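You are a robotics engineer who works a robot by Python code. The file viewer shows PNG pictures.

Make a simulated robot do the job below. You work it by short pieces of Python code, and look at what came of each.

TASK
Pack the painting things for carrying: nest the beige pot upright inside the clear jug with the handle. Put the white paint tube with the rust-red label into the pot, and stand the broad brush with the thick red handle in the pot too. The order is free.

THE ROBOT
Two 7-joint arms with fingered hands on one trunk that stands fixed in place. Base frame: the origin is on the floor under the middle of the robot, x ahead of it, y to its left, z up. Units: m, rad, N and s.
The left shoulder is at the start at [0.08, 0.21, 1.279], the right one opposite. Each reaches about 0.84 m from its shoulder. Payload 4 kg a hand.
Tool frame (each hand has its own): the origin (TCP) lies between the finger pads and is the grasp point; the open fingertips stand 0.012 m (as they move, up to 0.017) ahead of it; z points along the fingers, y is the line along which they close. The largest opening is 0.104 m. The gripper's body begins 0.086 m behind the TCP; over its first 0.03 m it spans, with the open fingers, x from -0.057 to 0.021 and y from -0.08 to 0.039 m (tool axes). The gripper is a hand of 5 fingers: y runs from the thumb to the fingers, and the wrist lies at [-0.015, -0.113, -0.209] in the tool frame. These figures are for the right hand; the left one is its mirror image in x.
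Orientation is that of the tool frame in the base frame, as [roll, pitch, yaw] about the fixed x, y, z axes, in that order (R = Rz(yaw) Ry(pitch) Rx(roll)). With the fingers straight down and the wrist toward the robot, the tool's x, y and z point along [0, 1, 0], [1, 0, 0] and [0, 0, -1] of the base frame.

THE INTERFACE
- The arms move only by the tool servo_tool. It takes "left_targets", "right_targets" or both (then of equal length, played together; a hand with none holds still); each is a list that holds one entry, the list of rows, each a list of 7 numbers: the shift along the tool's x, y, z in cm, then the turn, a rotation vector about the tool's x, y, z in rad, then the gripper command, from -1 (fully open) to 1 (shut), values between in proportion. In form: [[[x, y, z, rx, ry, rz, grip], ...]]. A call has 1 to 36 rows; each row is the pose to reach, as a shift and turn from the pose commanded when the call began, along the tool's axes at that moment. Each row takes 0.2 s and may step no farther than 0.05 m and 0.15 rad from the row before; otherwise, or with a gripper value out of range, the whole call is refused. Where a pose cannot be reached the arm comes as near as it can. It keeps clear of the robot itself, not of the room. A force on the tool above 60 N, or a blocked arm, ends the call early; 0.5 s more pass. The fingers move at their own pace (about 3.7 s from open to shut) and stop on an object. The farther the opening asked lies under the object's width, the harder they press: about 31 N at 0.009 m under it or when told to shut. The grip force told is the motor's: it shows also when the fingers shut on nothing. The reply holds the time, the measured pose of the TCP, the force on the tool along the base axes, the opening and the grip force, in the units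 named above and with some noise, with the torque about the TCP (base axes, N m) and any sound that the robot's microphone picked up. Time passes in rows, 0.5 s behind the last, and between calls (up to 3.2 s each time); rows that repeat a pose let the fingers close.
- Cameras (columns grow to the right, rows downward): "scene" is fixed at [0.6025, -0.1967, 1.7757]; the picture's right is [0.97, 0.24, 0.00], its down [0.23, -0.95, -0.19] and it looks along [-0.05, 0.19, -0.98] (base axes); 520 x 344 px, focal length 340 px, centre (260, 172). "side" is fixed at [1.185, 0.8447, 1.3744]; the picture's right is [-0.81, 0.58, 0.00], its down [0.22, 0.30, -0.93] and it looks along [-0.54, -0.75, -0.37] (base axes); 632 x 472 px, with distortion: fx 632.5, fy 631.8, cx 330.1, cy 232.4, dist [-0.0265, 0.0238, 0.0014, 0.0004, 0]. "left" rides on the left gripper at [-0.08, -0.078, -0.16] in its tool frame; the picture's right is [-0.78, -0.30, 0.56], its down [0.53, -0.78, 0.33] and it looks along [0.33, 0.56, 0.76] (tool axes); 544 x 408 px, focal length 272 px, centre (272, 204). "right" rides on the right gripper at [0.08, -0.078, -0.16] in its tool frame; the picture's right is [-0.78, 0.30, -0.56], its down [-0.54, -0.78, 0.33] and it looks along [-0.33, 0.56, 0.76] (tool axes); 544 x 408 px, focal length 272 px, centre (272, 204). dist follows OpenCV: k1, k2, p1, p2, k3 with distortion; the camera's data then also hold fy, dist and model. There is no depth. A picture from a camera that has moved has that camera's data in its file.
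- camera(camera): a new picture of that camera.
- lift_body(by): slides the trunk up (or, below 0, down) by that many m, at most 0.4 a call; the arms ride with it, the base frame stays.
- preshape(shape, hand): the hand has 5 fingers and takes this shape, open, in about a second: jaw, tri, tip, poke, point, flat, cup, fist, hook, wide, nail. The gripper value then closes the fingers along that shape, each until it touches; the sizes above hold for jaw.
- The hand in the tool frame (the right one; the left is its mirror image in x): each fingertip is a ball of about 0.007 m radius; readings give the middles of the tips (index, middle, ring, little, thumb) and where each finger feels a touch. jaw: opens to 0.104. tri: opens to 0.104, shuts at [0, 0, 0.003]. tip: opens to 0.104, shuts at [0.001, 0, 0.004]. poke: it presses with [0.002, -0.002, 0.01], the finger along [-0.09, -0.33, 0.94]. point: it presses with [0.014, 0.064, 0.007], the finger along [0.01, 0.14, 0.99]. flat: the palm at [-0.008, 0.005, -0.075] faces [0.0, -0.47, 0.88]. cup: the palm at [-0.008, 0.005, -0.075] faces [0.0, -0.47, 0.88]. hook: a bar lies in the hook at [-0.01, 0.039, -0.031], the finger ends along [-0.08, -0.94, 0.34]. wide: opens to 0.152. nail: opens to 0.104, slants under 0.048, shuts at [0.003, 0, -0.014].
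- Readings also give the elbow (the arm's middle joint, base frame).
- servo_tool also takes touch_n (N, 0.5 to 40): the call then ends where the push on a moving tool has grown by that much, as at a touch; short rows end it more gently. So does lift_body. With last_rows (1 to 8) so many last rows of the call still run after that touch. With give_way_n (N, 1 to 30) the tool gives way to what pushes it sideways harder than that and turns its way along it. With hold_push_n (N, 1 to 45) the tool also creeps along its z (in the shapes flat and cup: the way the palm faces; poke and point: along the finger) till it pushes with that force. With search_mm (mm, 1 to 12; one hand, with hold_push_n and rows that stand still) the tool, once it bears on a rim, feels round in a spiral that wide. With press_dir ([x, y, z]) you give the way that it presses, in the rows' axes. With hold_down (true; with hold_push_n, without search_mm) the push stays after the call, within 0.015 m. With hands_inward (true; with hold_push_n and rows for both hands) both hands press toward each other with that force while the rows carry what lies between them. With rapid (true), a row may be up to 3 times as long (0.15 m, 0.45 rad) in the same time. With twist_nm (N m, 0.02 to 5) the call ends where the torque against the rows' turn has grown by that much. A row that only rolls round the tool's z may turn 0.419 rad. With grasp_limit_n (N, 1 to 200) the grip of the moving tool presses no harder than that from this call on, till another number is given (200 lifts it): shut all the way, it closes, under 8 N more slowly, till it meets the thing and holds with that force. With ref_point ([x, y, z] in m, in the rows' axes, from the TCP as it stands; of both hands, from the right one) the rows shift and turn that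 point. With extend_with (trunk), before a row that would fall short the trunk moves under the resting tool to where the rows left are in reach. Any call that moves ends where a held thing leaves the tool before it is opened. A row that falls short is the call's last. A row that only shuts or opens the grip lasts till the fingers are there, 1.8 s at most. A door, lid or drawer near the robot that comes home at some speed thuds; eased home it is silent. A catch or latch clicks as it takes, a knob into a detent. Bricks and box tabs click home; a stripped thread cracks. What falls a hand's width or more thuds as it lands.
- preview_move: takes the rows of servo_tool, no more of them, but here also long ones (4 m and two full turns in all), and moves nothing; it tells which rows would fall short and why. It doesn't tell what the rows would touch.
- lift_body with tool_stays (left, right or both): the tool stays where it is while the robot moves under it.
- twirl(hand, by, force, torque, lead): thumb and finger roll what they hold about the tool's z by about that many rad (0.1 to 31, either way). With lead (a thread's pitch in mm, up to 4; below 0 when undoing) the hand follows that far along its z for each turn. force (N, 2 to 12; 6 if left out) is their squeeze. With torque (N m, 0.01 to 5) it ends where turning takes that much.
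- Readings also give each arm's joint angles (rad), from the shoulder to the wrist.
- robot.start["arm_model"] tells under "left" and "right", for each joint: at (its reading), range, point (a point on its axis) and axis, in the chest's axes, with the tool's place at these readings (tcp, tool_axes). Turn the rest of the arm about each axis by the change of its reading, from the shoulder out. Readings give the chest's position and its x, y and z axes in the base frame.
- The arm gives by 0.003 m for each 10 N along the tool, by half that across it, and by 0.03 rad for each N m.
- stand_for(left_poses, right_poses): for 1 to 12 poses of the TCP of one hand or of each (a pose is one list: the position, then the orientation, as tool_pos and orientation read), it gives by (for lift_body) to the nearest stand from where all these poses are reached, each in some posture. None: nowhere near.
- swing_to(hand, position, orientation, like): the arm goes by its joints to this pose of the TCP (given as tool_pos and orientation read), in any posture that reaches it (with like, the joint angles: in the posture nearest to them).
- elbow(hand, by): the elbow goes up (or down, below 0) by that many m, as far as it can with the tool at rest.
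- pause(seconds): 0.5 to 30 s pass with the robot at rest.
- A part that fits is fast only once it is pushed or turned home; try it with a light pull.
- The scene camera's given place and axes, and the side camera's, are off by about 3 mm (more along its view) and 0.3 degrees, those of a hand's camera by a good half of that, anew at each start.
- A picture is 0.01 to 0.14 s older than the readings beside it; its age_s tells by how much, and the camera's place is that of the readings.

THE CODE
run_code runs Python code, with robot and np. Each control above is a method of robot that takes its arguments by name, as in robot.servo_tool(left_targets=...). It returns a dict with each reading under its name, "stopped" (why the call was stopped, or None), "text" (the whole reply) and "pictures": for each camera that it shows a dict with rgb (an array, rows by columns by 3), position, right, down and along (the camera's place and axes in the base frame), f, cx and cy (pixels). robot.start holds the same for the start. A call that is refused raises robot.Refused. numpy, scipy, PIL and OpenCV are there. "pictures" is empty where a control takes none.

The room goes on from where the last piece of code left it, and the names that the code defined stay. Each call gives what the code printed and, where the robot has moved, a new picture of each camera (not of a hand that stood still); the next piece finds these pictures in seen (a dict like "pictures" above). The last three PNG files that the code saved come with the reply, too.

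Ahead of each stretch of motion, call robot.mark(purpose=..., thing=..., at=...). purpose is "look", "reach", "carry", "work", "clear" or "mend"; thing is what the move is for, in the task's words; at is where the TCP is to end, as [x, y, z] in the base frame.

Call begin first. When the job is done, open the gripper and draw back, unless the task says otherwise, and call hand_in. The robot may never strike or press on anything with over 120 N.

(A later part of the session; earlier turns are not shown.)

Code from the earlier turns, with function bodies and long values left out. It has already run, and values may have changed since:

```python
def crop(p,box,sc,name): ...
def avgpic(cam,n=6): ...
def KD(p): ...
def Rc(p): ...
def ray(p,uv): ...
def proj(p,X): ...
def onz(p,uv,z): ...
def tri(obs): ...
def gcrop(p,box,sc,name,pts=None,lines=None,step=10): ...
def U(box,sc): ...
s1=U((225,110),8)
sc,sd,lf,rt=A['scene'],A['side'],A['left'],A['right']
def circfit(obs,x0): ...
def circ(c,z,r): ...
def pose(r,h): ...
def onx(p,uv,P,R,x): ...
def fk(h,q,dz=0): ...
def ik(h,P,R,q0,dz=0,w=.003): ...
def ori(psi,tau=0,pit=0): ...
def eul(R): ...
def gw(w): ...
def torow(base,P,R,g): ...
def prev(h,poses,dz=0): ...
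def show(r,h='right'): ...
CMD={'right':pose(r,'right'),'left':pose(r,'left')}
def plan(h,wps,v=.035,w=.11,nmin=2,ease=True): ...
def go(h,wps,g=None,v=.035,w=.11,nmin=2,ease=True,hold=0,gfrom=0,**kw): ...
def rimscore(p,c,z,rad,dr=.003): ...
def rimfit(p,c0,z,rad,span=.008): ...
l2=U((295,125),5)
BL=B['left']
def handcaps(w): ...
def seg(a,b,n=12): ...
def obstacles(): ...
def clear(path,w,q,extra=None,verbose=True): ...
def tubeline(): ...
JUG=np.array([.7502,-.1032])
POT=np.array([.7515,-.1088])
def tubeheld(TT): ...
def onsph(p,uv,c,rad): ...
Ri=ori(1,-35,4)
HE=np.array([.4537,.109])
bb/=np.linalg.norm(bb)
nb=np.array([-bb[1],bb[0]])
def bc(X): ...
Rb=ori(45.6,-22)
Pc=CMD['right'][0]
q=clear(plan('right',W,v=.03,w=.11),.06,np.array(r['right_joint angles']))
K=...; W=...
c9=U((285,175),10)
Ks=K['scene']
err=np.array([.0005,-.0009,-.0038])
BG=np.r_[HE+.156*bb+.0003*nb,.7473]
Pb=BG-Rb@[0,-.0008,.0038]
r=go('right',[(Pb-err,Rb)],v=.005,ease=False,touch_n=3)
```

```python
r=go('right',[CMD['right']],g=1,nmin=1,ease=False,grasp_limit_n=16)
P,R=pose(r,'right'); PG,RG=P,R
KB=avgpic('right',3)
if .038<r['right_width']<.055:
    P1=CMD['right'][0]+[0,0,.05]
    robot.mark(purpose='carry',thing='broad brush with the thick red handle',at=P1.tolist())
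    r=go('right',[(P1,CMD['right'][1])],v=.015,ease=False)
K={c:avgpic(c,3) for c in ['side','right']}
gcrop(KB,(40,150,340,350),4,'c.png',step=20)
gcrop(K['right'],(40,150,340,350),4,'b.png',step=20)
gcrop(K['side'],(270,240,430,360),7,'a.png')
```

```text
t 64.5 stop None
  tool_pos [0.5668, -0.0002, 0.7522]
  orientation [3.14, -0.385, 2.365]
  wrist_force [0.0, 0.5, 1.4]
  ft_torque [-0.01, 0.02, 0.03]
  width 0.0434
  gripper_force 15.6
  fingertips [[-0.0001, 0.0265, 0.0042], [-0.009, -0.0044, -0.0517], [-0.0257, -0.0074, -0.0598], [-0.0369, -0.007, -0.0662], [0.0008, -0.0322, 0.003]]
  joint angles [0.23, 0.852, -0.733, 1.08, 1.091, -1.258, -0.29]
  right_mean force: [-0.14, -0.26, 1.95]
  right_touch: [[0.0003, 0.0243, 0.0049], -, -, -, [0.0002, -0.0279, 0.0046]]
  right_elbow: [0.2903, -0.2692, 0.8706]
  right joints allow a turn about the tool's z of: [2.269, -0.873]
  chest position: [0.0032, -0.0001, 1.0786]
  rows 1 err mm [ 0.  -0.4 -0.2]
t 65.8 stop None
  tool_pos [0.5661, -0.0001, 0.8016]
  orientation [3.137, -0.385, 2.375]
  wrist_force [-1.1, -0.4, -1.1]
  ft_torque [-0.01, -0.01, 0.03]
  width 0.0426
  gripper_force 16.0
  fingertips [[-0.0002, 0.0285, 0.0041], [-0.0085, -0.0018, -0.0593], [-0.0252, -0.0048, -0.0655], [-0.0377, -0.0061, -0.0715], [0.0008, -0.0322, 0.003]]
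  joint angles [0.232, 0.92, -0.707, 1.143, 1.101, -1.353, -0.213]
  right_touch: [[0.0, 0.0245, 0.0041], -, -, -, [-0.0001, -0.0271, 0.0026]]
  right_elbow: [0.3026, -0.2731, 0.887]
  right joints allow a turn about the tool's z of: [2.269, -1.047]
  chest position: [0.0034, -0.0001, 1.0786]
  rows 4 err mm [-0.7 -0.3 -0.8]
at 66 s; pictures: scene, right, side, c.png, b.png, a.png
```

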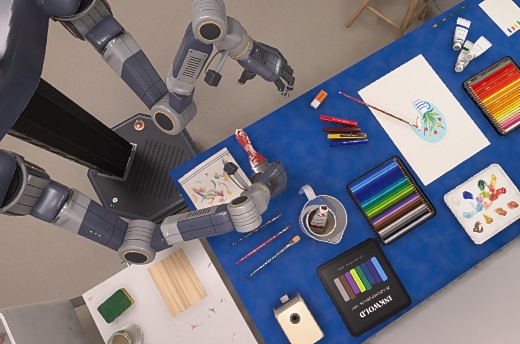

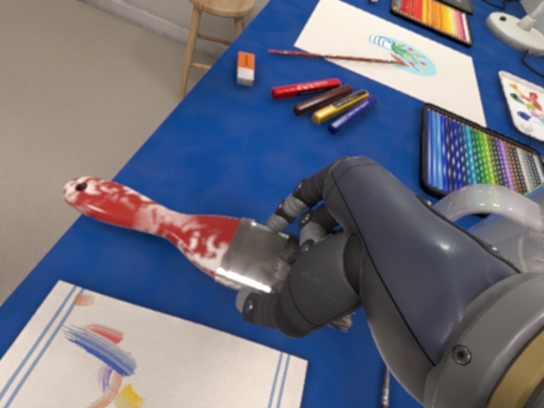

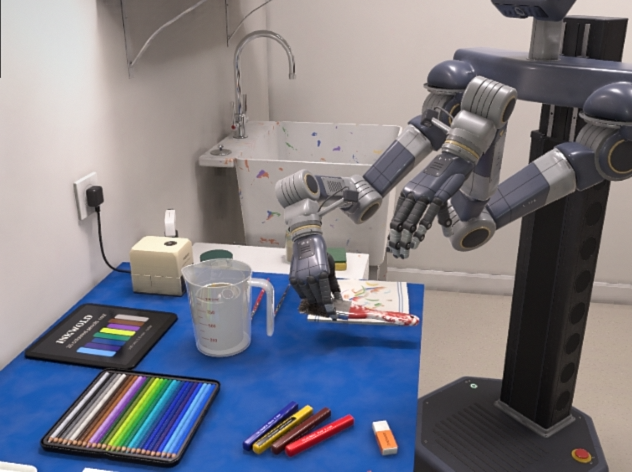

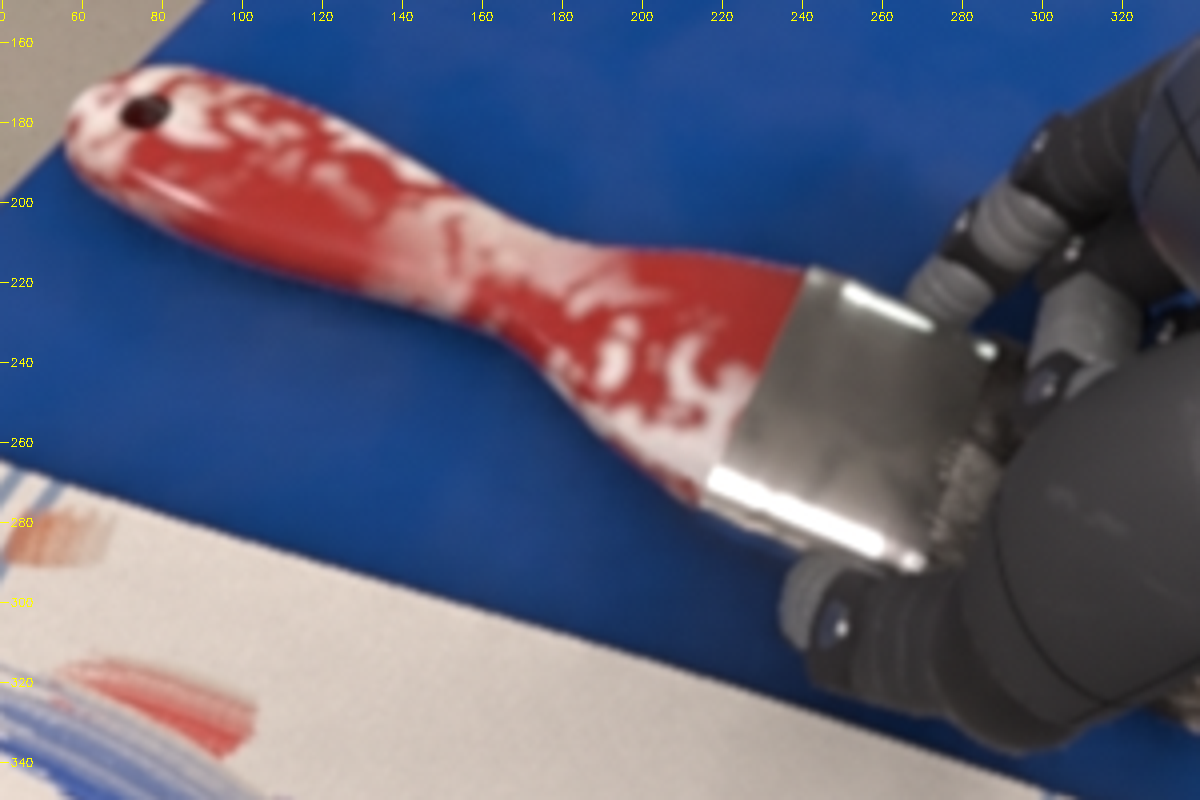

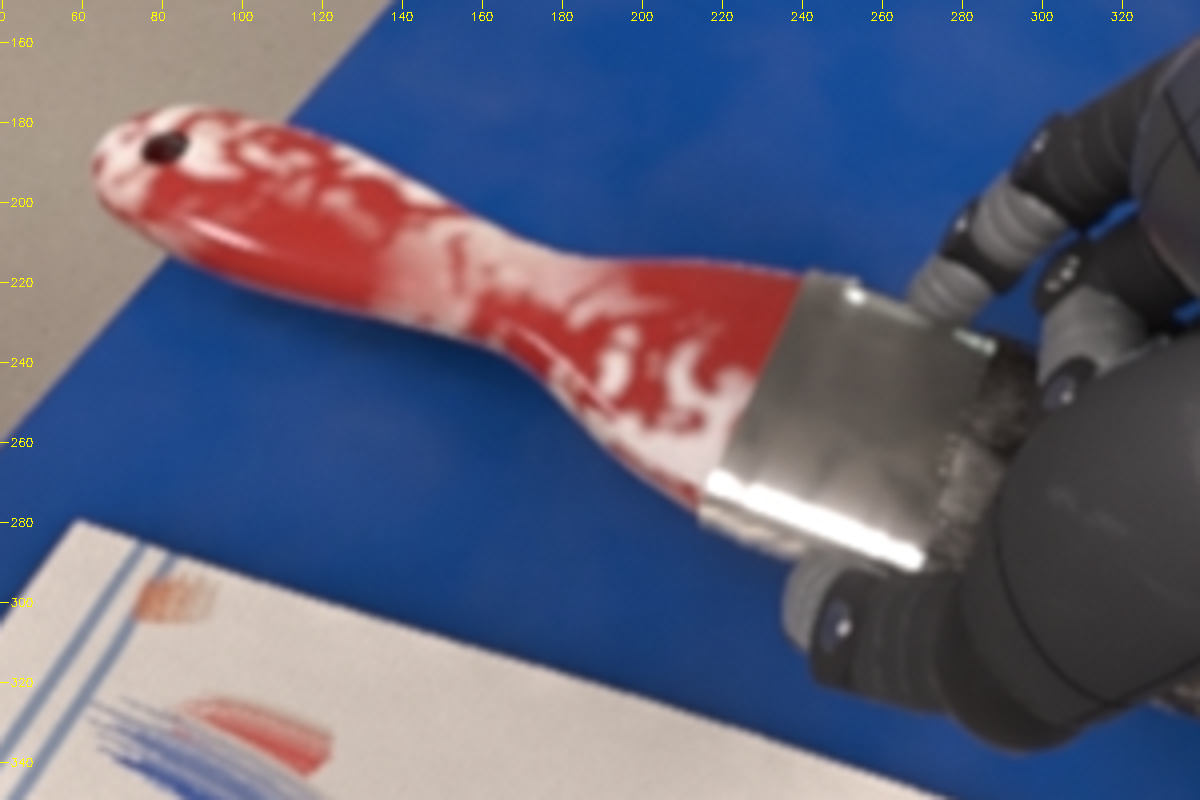

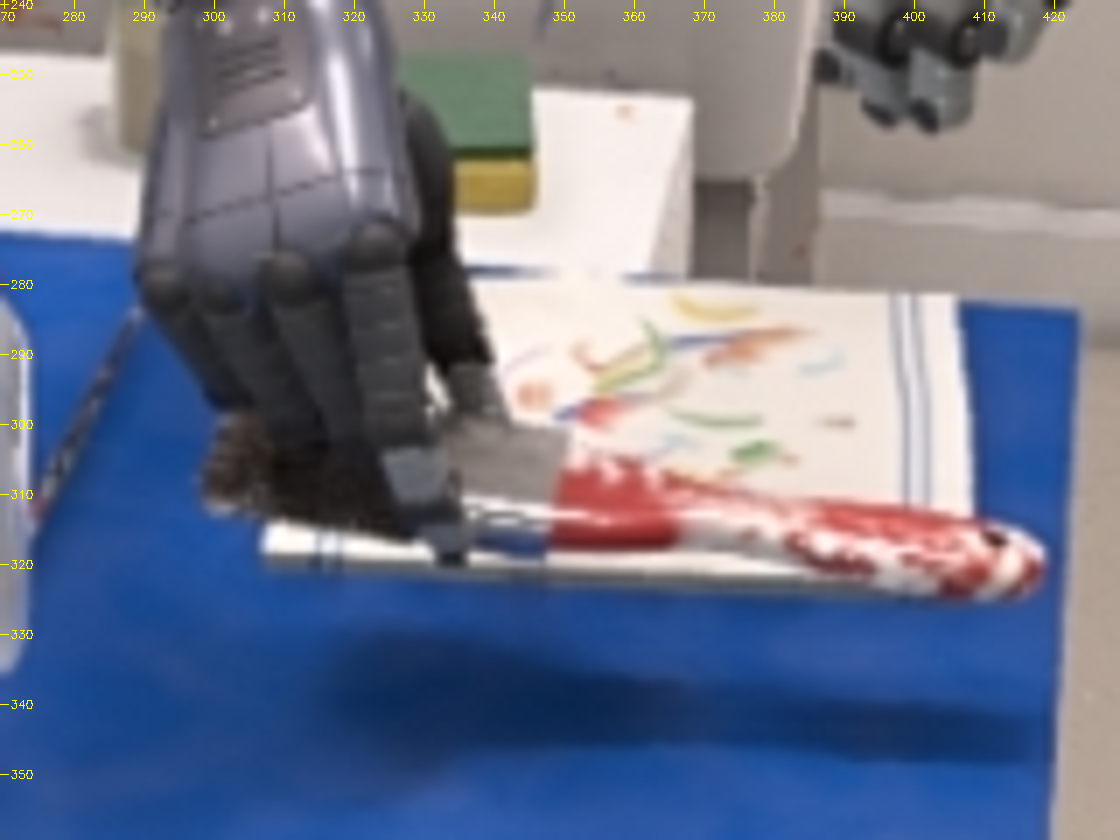

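```python
P,R=pose(r,'right'); b9=U((40,150),4); a9=U((270,240),7)
hole,e=tri([(K['right'],b9(166,147)+[0,1]),(K['side'],a9(993,541)+[.7,.4])]); print(hole,e)
hole0=onz(KB,b9(146,110)+[0,1],.7535); print(hole0,RG.T@(hole0-PG),R.T@(hole-P))
gp=np.array([.0003,-.0013,.0045])
def brushframe(hole_t):
    d=hole_t-gp; d/=np.linalg.norm(d); y=np.array([0,1.,0]); y-=d*(y@d); y/=np.linalg.norm(y); n=np.cross(d,y)
    d=hole_t+.006*n-gp; Lh=np.linalg.norm(d); d/=Lh; y-=d*(y@d); y/=np.linalg.norm(y)
    return gp+d*(Lh+.0145),-d,y
def brushheld(foot,ax,y):
    o=[]
    for s,w in [(.008,.01),(.02,.0155),(.04,.0155),(.06,.013),(.083,.0105),(.1,.017),(.115,.022),(.131,.025),(.167,.025),(.2,.026),(.22,.026)]:
        for sg in(-1,0,1): o.append(np.r_[foot+ax*s+sg*y*(w-.008),.008])
    return np.array(o)
foot,bax,by=brushframe(R.T@(hole-P)); print(foot,bax,np.degrees(np.arctan2(-bax[2],-bax[0])))
exb=brushheld(foot,bax,by)
Ru=ori(100,64); ua=np.array([np.cos(np.radians(10)),np.sin(np.radians(10))]); print(Ru@bax)
Pu=np.r_[POT+.024*ua,.895]-Ru@foot; print(Pu)
W=[([.61,-.04,.96],ori(58,8)),([.70,-.085,1.06],ori(82,45)),([.755,-.1,1.068],ori(95,60)),(Pu,Ru)]
q=clear(plan('right',W,v=.035,w=.13),.045,np.array(r['right_joint angles']),extra=exb)
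clear([(np.r_[POT+.028*ua,z]-Ru@foot,Ru) for z in(.8,.748)],.045,q,extra=exb)
```

```text
[0.4652 0.098  0.7916] [[-1.3, -0.4], [-0.4, 0.2]]
[0.46759951 0.09839529 0.7535    ] [0.13011126 0.00072189 0.05132248] [0.1266696  0.0003812  0.06212155]
[0.13710062 0.00055654 0.07415992] [-0.89105589 -0.01209267 -0.45373248] 26.985542825223618
[-0.0148377  -0.01489551  0.99977896]
[ 0.76877805 -0.10631854  1.05073479]
0 [ 0.569 -0.003  0.815] [ 0.23  0.95 -0.71  1.16  1.09 -1.37 -0.19] 0.000  jug 0.065(little) handle 0.049(ring) table 0.046(held) left 0.137(cam)
1 [ 0.573 -0.008  0.839] [ 0.23  1.01 -0.72  1.19  1.07 -1.42 -0.19] 0.000  jug 0.066(little) handle 0.050(held) table 0.060(held) left 0.133(cam)
2 [ 0.581 -0.016  0.874] [ 0.22  1.1  -0.73  1.2   1.06 -1.47 -0.2 ] 0.000  jug 0.061(held) handle 0.045(held) table 0.080(held) left 0.111(cam)
3 [ 0.589 -0.024  0.906] [ 0.22  1.18 -0.74  1.21  1.05 -1.51 -0.24] 0.000  jug 0.064(held) handle 0.060(held) table 0.097(held) left 0.097(cam)
4 [ 0.599 -0.032  0.934] [ 0.22  1.26 -0.74  1.21  1.04 -1.53 -0.29] 0.000  jug 0.083(held) handle 0.082(held) table 0.112(held) left 0.090(cam)
5 [ 0.609 -0.039  0.958] [ 0.22  1.31 -0.75  1.21  1.03 -1.53 -0.36] 0.000  jug 0.102(held) handle 0.093(index) table 0.124(held) left 0.091(cam)
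6 [ 0.621 -0.047  0.98 ] [ 0.24  1.35 -0.75  1.21  1.03 -1.51 -0.45] 0.000  jug 0.114(held) handle 0.104(held) table 0.134(held) left 0.097(cam)
7 [ 0.633 -0.055  1.001] [ 0.25  1.38 -0.74  1.21  1.03 -1.48 -0.55] 0.000  jug 0.117(held) handle 0.108(held) table 0.144(held) left 0.108(cam)
8 [ 0.647 -0.062  1.02 ] [ 0.26  1.41 -0.74  1.2   1.03 -1.45 -0.67] 0.000  jug 0.112(held) handle 0.103(held) table 0.153(held) left 0.121(cam)
9 [ 0.663 -0.07   1.037] [ 0.28  1.43 -0.73  1.18  1.04 -1.4  -0.8 ] 0.000  jug 0.097(held) handle 0.089(held) table 0.161(held) left 0.138(cam)
10 [ 0.679 -0.077  1.05 ] [ 0.29  1.44 -0.73  1.16  1.06 -1.35 -0.94] 0.000  jug 0.075(held) handle 0.074(held) table 0.167(held) left 0.157(cam)
11 [ 0.695 -0.083  1.058] [ 0.3   1.44 -0.72  1.13  1.08 -1.29 -1.09] 0.000  jug 0.048(held) handle 0.061(held) table 0.171(held) left 0.178(cam)
12 [ 0.713 -0.089  1.063] [ 0.31  1.43 -0.7   1.09  1.11 -1.22 -1.26] 0.000  jug 0.027(held) handle 0.047(held) table 0.172(held) left 0.201(cam)
13 [ 0.734 -0.094  1.066] [ 0.31  1.41 -0.67  1.02  1.17 -1.15 -1.47] 0.000  jug 0.032(held) handle 0.043(held) table 0.173(held) left 0.218(index)
14 [ 0.753 -0.099  1.068] [ 0.3   1.4  -0.61  0.93  1.27 -1.11 -1.71] 0.000  jug 0.054(held) handle 0.058(held) table 0.173(held) left 0.234(index)
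15 [ 0.764 -0.104  1.059] [ 0.29  1.38 -0.57  0.86  1.34 -1.09 -1.89] 0.000  jug 0.040(held) handle 0.064(held) table 0.164(held) left 0.245(index)
16 [ 0.769 -0.106  1.051] [ 0.29  1.36 -0.55  0.82  1.38 -1.09 -1.99] 0.000  jug 0.028(held) handle 0.067(held) table 0.156(held) left 0.251(index)
0 [ 0.773 -0.106  0.956] [ 0.29  1.18 -0.55  0.83  1.39 -0.99 -2.14] 0.000  jug 0.015(held) handle 0.063(held) table 0.061(held) left 0.250(fore)
1 [ 0.773 -0.106  0.904] [ 0.28  1.09 -0.55  0.8   1.41 -0.94 -2.26] 0.000  jug 0.012(held) handle 0.033(index) table 0.009(held) left 0.243(fore)
at 66 s; pictures: none, as the robot has not moved
```

```python
W=[([.61,-.04,.96],ori(58,8)),([.70,-.085,1.063],ori(82,44)),([.755,-.1,1.07],ori(95,58)),(Pu+[.002,0,.003],ori(100,62))]
robot.mark(purpose='carry',thing='broad brush with the thick red handle',at=W[-1][0].tolist())
r=go('right',W,v=.033,w=.12)
K={c:avgpic(c,3) for c in ['side','right','scene']}; P,R=pose(r,'right')
def brushline(P,R):
    pr=[(0,0),(.003,.007),(.01,.013),(.02,.0155),(.04,.0155),(.06,.013),(.083,.0105),(.1,.017),(.115,.022),(.131,.025),(.167,.025),(.224,.026)]
    X=np.array([foot+bax*s+by*w for s,w in pr]+[foot+bax*s-by*w for s,w in pr[::-1]]); return X@R.T+P
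L=[circ(JUG,.8855,.0578),circ(POT,.842,.0388),brushline(P,R)]
gcrop(K['right'],(0,110,340,350),4,'b.png',step=20,lines=L)
gcrop(K['side'],(140,125,300,305),6,'a.png',lines=L)
gcrop(K['scene'],(285,175,385,265),9,'c.png',lines=L)
```

```text
t 69.8 stop None
  tool_pos [0.772, -0.1071, 1.0538]
  orientation [3.136, 1.088, -2.968]
  wrist_force [0.5, -0.5, 0.5]
  ft_torque [0.04, -0.01, -0.02]
  width 0.0426
  gripper_force 16.1
  fingertips [[-0.0002, 0.0285, 0.0041], [-0.0085, -0.0018, -0.0593], [-0.0252, -0.0048, -0.0655], [-0.0377, -0.0061, -0.0715], [0.0008, -0.0322, 0.003]]
  joint angles [0.271, 1.398, -0.534, 0.775, 1.37, -1.121, -1.988]
  right_touch: [[0.0007, 0.0242, 0.0047], -, -, -, [-0.0002, -0.027, 0.0023]]
  right_elbow: [0.3574, -0.2978, 1.0098]
  right joints allow a turn about the tool's z of: [2.094, -1.396]
  chest position: [0.0038, -0.0004, 1.0791]
  rows 18 err mm [ 1.2 -0.8  0.1]
at 70 s; pictures: scene, right, side, b.png, a.png, c.png
```

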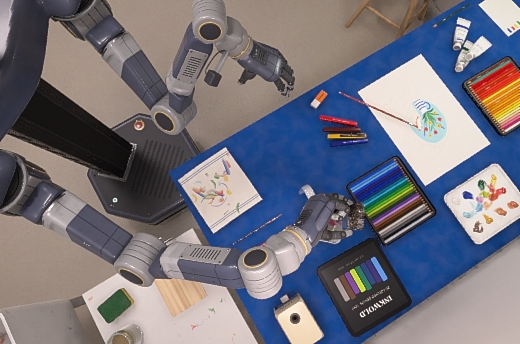

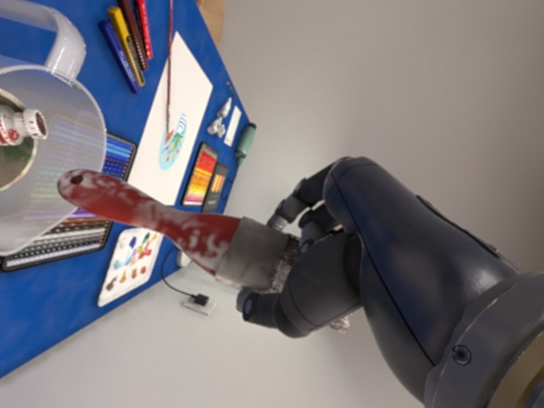

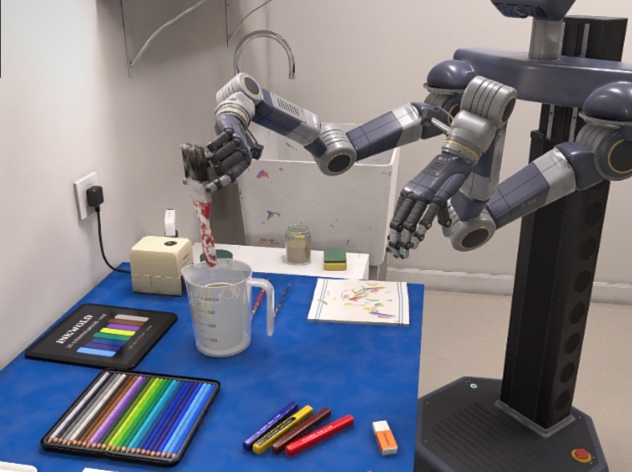

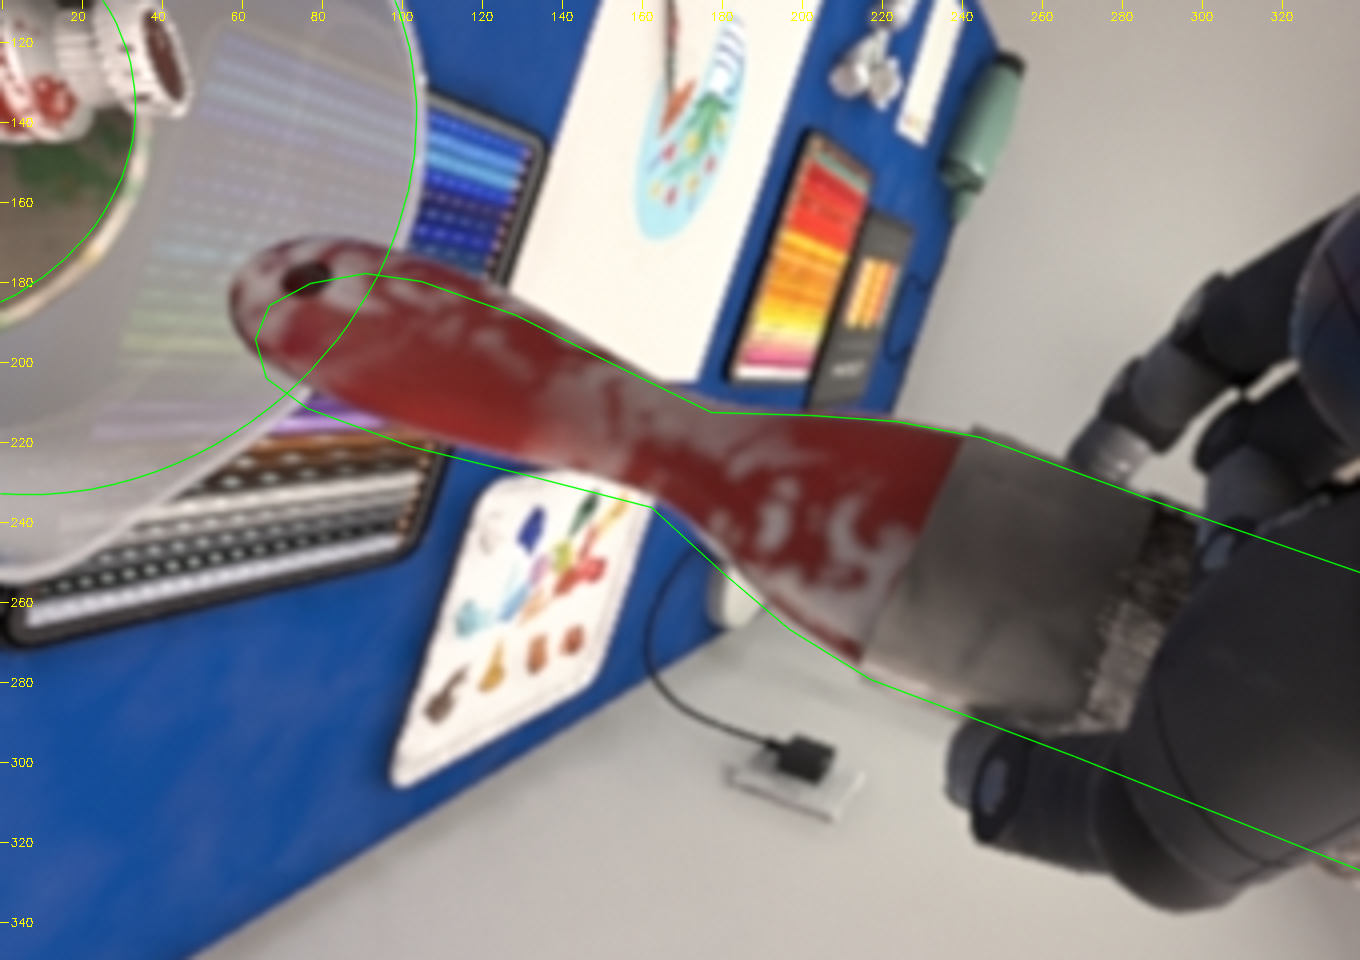

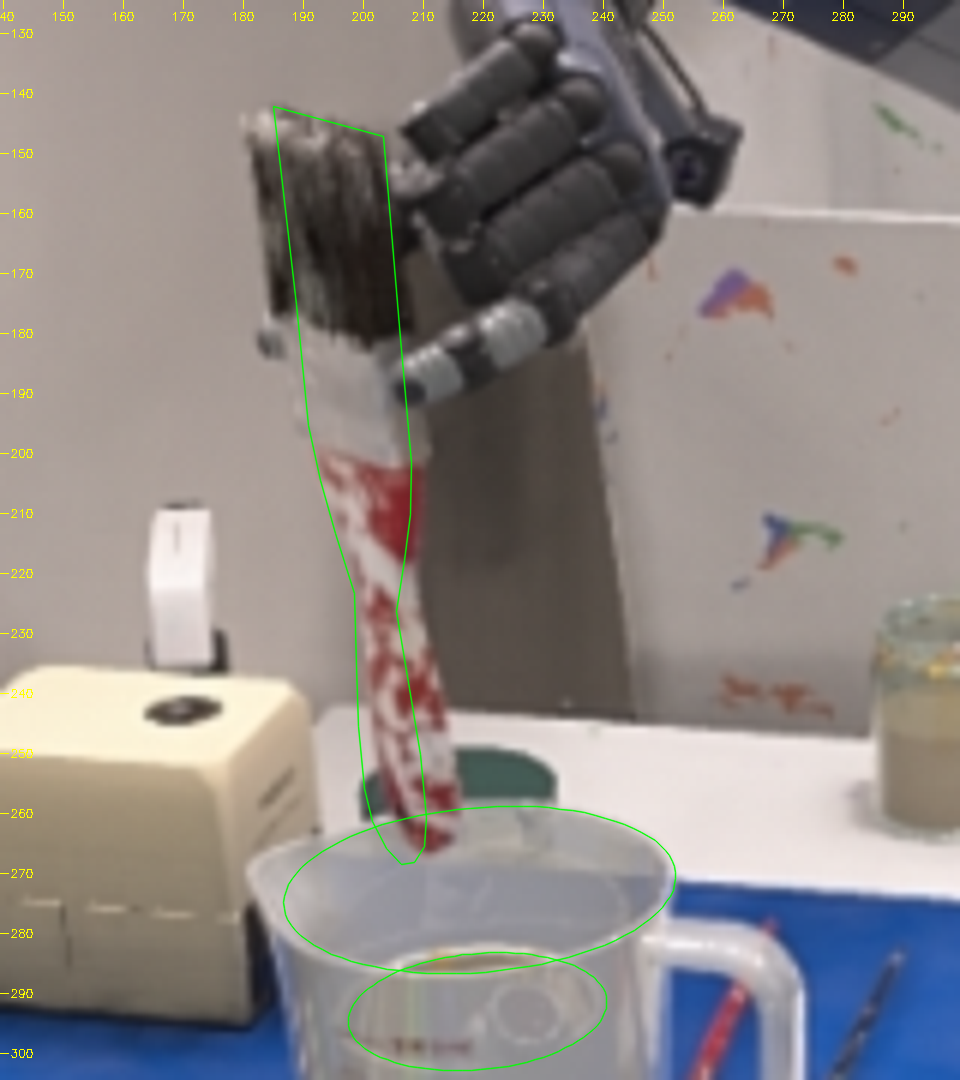

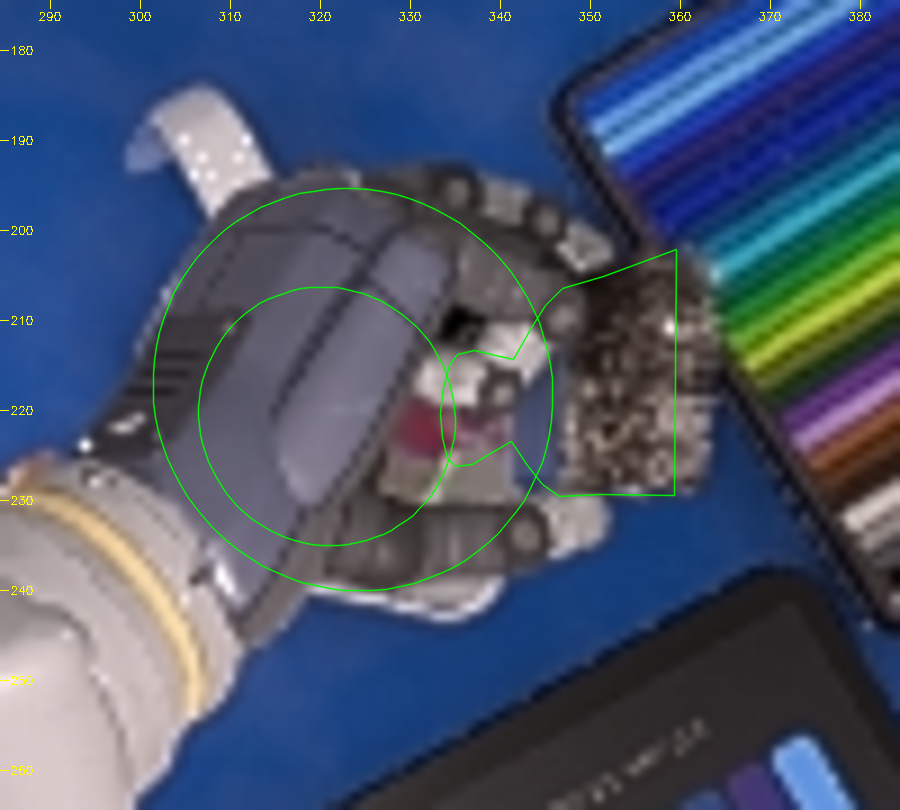

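```python
bA=U((0,110),4); aA=U((140,125),6)
ft,e=tri([(K['right'],bA(233,308)+[0,1]),(K['side'],aA(431,850)+[.5,.4])]); print(ft,e)
foot=R.T@(ft-P); bax=gp-foot; print(np.linalg.norm(bax)); bax/=np.linalg.norm(bax); print(foot,bax,np.degrees(np.arctan2(-bax[2],-bax[0])))
Ru=ori(100,66); print(Ru@bax)
def at(rad,z,tang=0,Rr=None):
    Rr=Ru if Rr is None else Rr
    return np.r_[POT+rad*ua+tang*np.array([-ua[1],ua[0]]),z]-Rr@foot-[.001,-.0008,0],Rr
print(at(.023,.85)[0],at(.028,.748)[0])
```

```text
[ 0.7646 -0.1116  0.8988] [[-1.2, -5.7], [-2.1, -0.8]]
0.1531179444040333
[ 0.14102824 -0.00351667  0.0647972 ] [-0.91908394  0.01447685 -0.3937958 ] 23.193464693326536
[0.01134705 0.01670097 0.99979614]
[ 0.77073394 -0.10086129  1.00519111] [ 0.77565798 -0.09999305  0.90319111]
at 70 s; pictures: none, as the robot has not moved
```

```python
foot=np.array([.1408,-.001,.0632]); bax=gp-foot; bax/=np.linalg.norm(bax); by=np.array([0,1.,0])
print(proj(K['side'],R@foot+P),aA(431,850))
robot.mark(purpose='carry',thing='broad brush with the thick red handle',at=at(.028,.748)[0].tolist())
r=go('right',[at(.021,.865,-.003),at(.023,.84,-.002),at(.028,.815)],v=.005,ease=False,touch_n=3)
K={c:avgpic(c,3) for c in ['side','right','scene']}; P,R=pose(r,'right'); print('foot',R@foot+P-np.r_[POT,0])
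L=[brushline(P,R)]
gcrop(K['right'],(0,90,340,340),4,'b.png',step=20,lines=L)
gcrop(K['side'],(140,175,300,365),6,'a.png',lines=L)
```

```text
[[211.08725908 265.41846618]] [211.33333333 266.16666667]
t 73.9 stop None
  tool_pos [0.7781, -0.1017, 0.9695]
  orientation [3.131, 1.15, -2.974]
  wrist_force [-0.4, -0.9, -1.5]
  ft_torque [0.03, 0.01, 0.04]
  width 0.0426
  gripper_force 15.7
  fingertips [[-0.0002, 0.0285, 0.0041], [-0.0085, -0.0018, -0.0593], [-0.0252, -0.0048, -0.0655], [-0.0377, -0.0061, -0.0715], [0.0008, -0.0322, 0.003]]
  joint angles [0.276, 1.194, -0.541, 0.827, 1.393, -0.981, -2.162]
  right_touch: [[0.0003, 0.0247, 0.0044], -, -, -, [-0.0007, -0.0267, 0.0036]]
  right_elbow: [0.3397, -0.2906, 0.9541]
  right joints allow a turn about the tool's z of: [2.094, -2.618]
  chest position: [0.0038, -0.0004, 1.0788]
  rows 18 err mm [0.7 0.5 0.2]
foot [0.02683072 0.00680384 0.81516355]
at 74 s; pictures: scene, right, side, b.png, a.png
```

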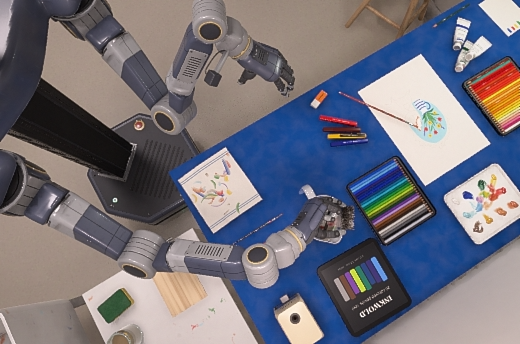

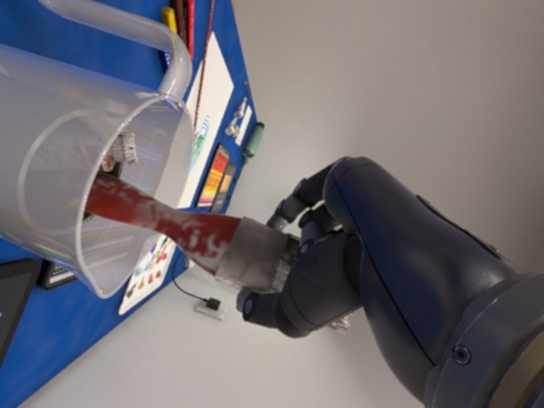

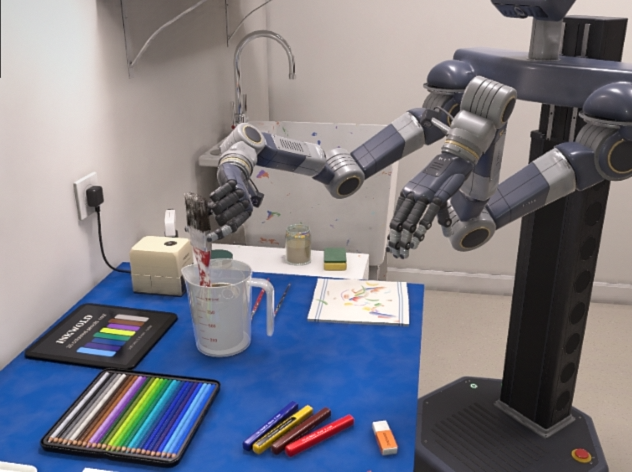

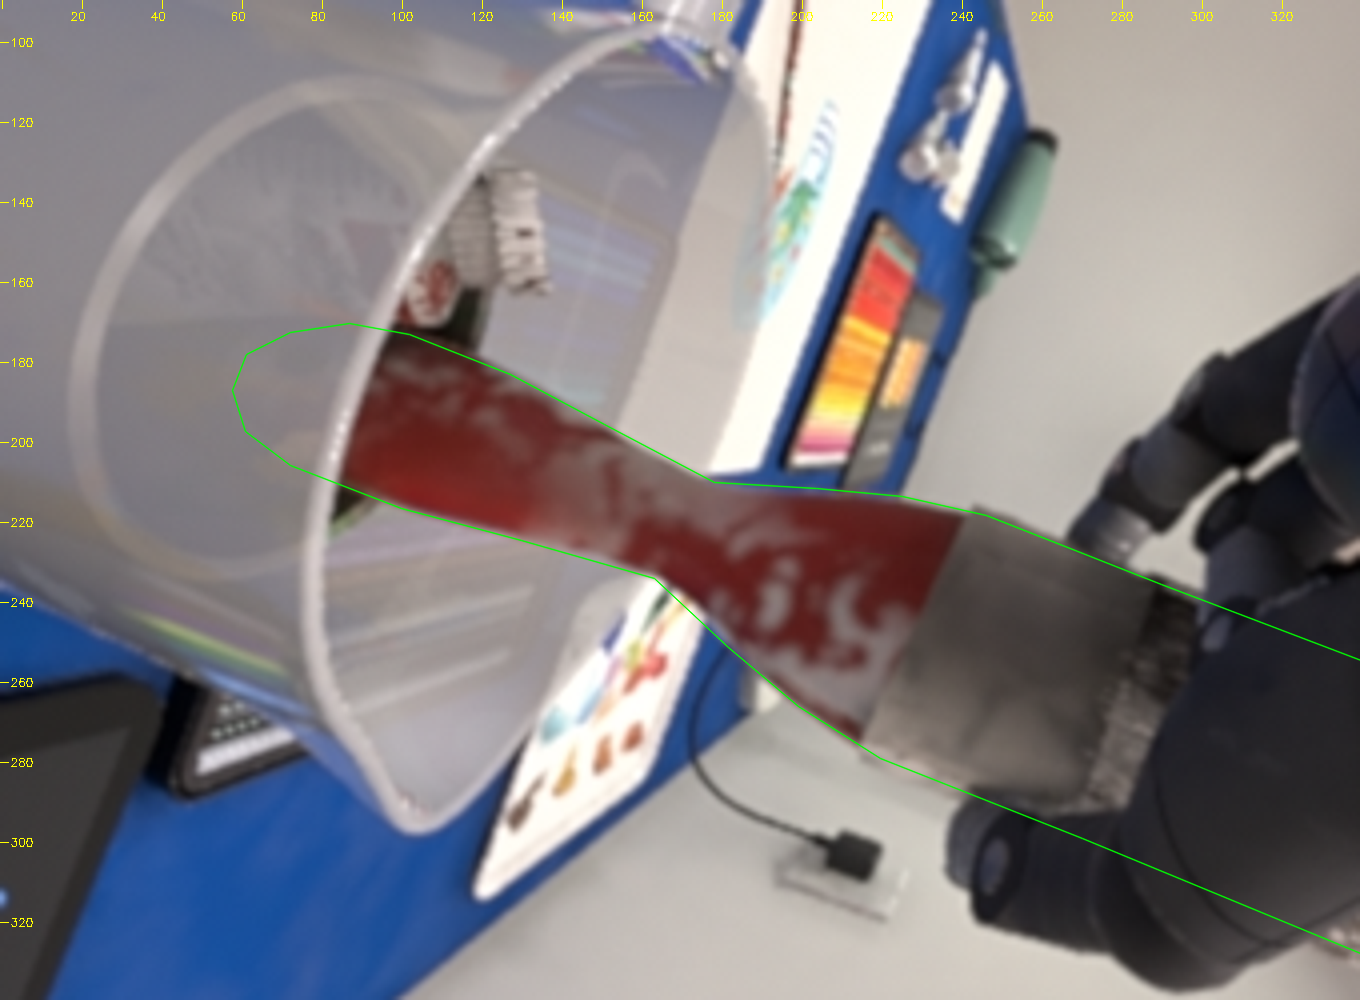

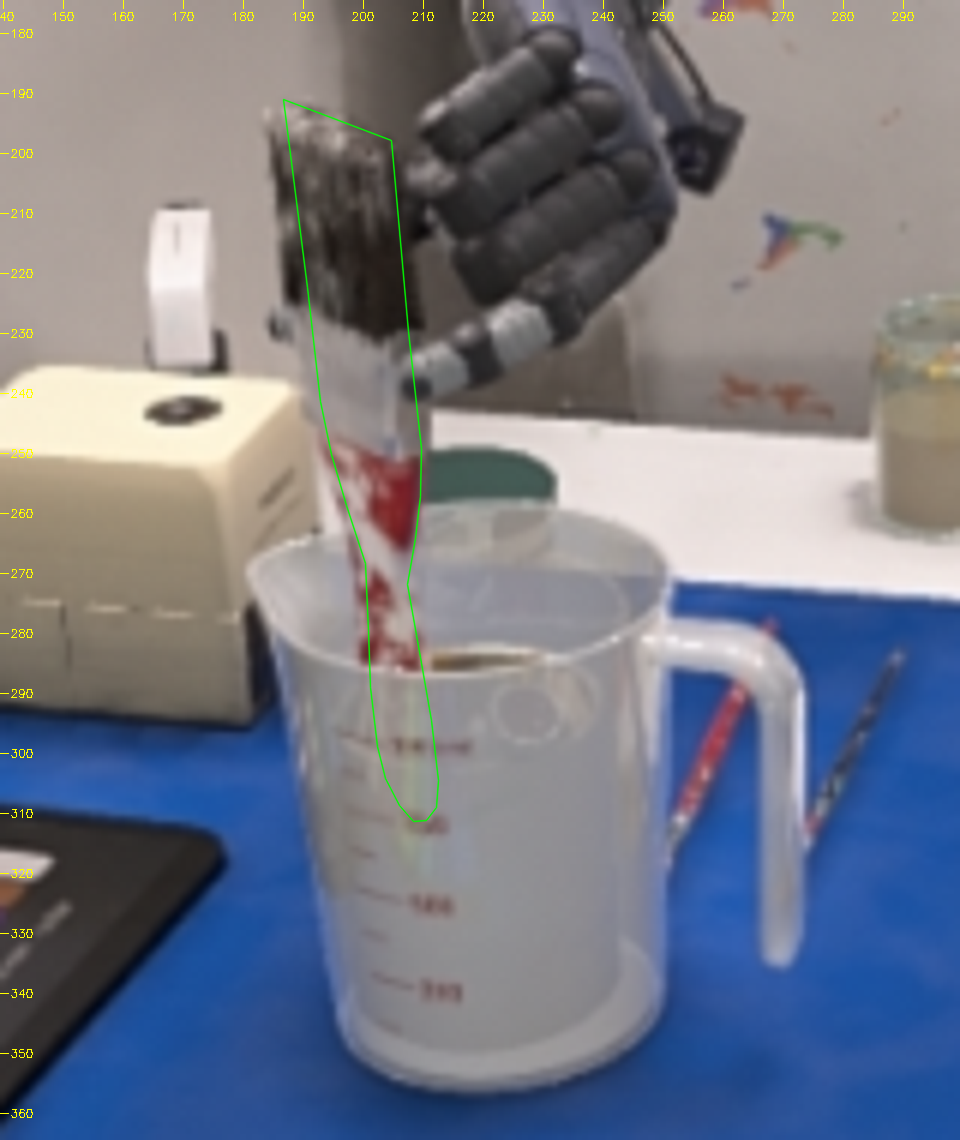

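```python
r=go('right',[at(.0287,.79),at(.0285,.744)],v=.005,ease=False,touch_n=4)
K={c:avgpic(c,3) for c in ['side','right','scene']}; P,R=pose(r,'right'); print('foot',R@foot+P-np.r_[POT,0])
L=[brushline(P,R)]
gcrop(K['right'],(0,60,360,360),3,'b.png',step=20,lines=L)
gcrop(K['side'],(140,195,300,365),6,'a.png',lines=L)
gcrop(K['scene'],(285,175,385,265),9,'c.png')
```

```text
t 77.4 stop None
  tool_pos [0.7791, -0.102, 0.9]
  orientation [3.141, 1.153, -2.968]
  wrist_force [0.5, 0.3, 3.4]
  ft_torque [0.02, 0.02, 0.01]
  width 0.0427
  gripper_force 16.6
  fingertips [[-0.0002, 0.0285, 0.0041], [-0.0085, -0.0018, -0.0593], [-0.0252, -0.0048, -0.0655], [-0.0377, -0.0061, -0.0715], [-0.001, -0.0324, 0.0027]]
  joint angles [0.255, 1.077, -0.506, 0.777, 1.419, -0.922, -2.33]
  right_touch: [[-0.0001, 0.0237, 0.0043], -, -, -, [0.0002, -0.0273, 0.0029]]
  right_elbow: [0.328, -0.2849, 0.9226]
  right joints allow a turn about the tool's z of: [2.094, -3.491]
  chest position: [0.0031, -0.0002, 1.0789]
  rows 15 err mm [1.2 0.1 1.7]
foot [0.02839189 0.00596163 0.7456674 ]
at 77 s; pictures: scene, right, side, b.png, a.png, c.png
```

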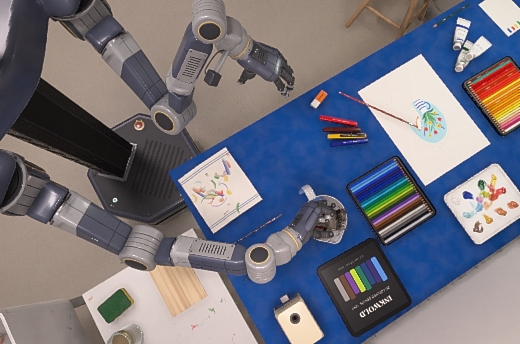

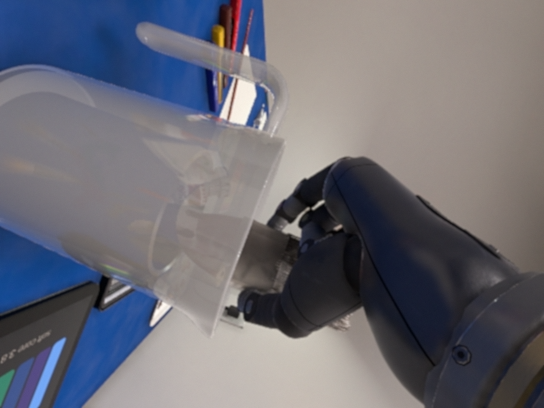

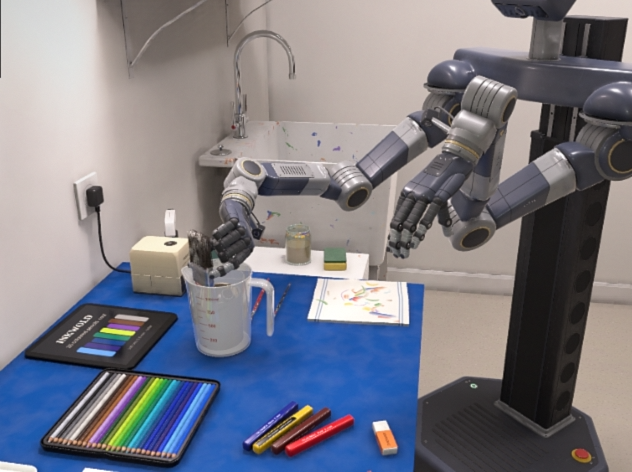

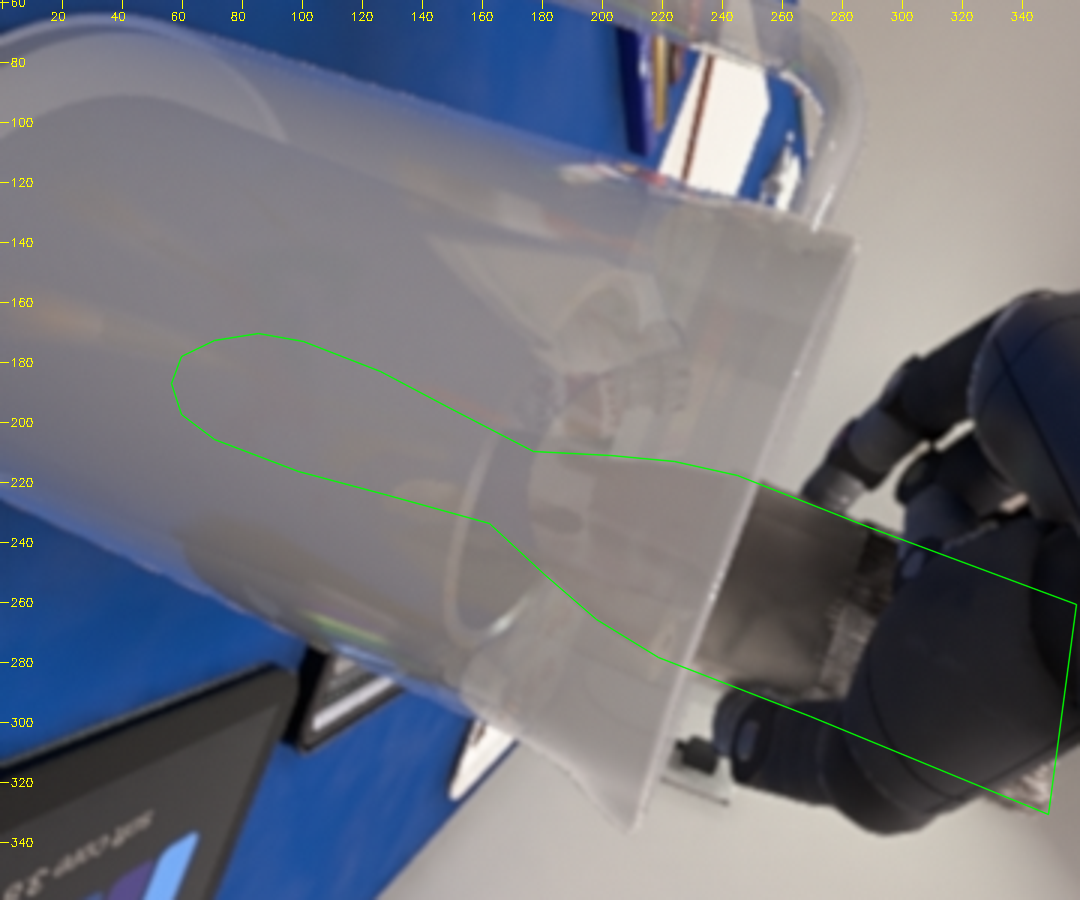

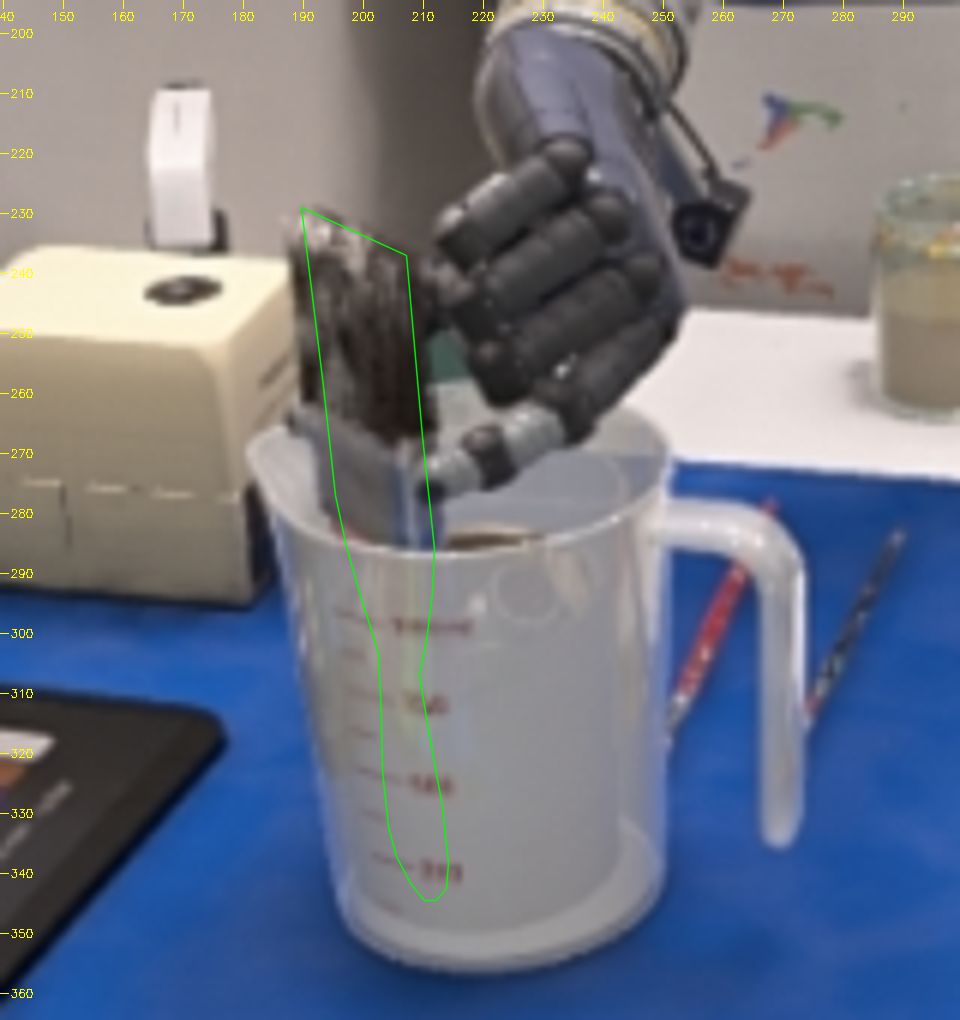

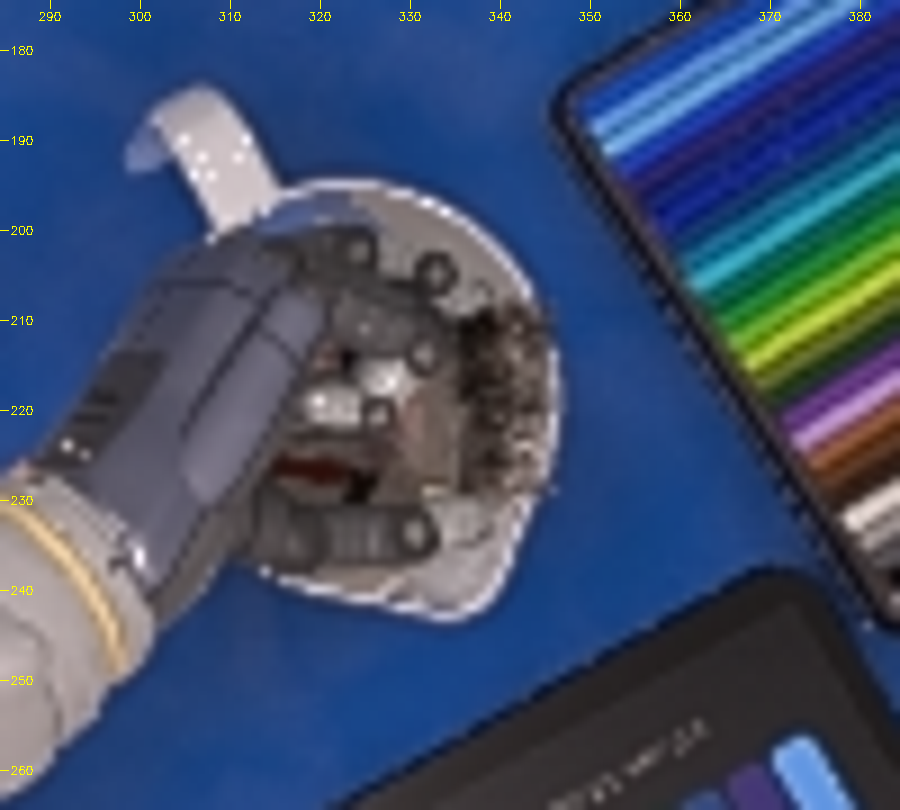

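```python
Pc=CMD['right'][0]; back=-Ru[:,2]
Pe=Pc+.17*back+[0,0,.04]
robot.mark(purpose='clear',thing='broad brush with the thick red handle',at=Pe.tolist())
r=go('right',[CMD['right']],g=gw(.072),nmin=1,ease=False)
K={c:avgpic(c,2) for c in ['side','scene']}
gcrop(K['side'],(140,195,300,365),5,'b.png')
if r['right_width']>.06 and r['right_gripper_force']<2:
    r=go('right',[(Pc+.05*back+[0,0,.008],Ru),(Pe,Ru)],g=gw(.09),v=.016)
K={c:avgpic(c,4) for c in ['side','scene','left','right']}
gcrop(K['side'],(140,195,300,365),6,'a.png')
gcrop(K['scene'],(285,175,385,265),9,'c.png')
```

```text
t 78.9 stop None
  tool_pos [0.7785, -0.1031, 0.8977]
  orientation [-3.138, 1.151, -2.965]
  wrist_force [-0.7, -0.1, -0.5]
  ft_torque [-0.05, 0.0, -0.01]
  width 0.073
  gripper_force 0.0
  fingertips [[-0.0003, 0.0425, 0.0041], [-0.0095, -0.0039, -0.0484], [-0.0253, -0.0077, -0.0559], [-0.0354, -0.0082, -0.0643], [-0.0005, -0.0448, 0.0031]]
  joint angles [0.255, 1.075, -0.506, 0.777, 1.417, -0.923, -2.332]
  right_mean force: [-0.12, -0.18, 0.99]
  right_elbow: [0.328, -0.2849, 0.9226]
  right joints allow a turn about the tool's z of: [2.094, -3.491]
  chest position: [0.0036, -0.0003, 1.0788]
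  rows 1 err mm [ 0.6 -1.  -0.6]
t 82.9 stop None
  tool_pos [0.6246, -0.1282, 1.0083]
  orientation [3.141, 1.151, -2.968]
  wrist_force [-0.3, 0.4, 0.2]
  ft_torque [0.0, 0.02, 0.03]
  width 0.09
  gripper_force 0.1
  fingertips [[0.0003, 0.0529, 0.0037], [-0.0087, -0.0038, -0.0473], [-0.024, -0.0071, -0.0554], [-0.0362, -0.0076, -0.0619], [-0.0004, -0.0525, 0.0031]]
  joint angles [0.585, 0.939, -0.6, 1.616, 1.244, -1.204, -1.728]
  right_elbow: [0.2682, -0.3464, 0.8886]
  right joints allow a turn about the tool's z of: [3.491, -3.142]
  chest position: [0.0032, -0.0005, 1.079]
  rows 14 err mm [-0.4  0.9  0.8]
at 83 s; pictures: scene, right, side, b.png, a.png, c.png
```

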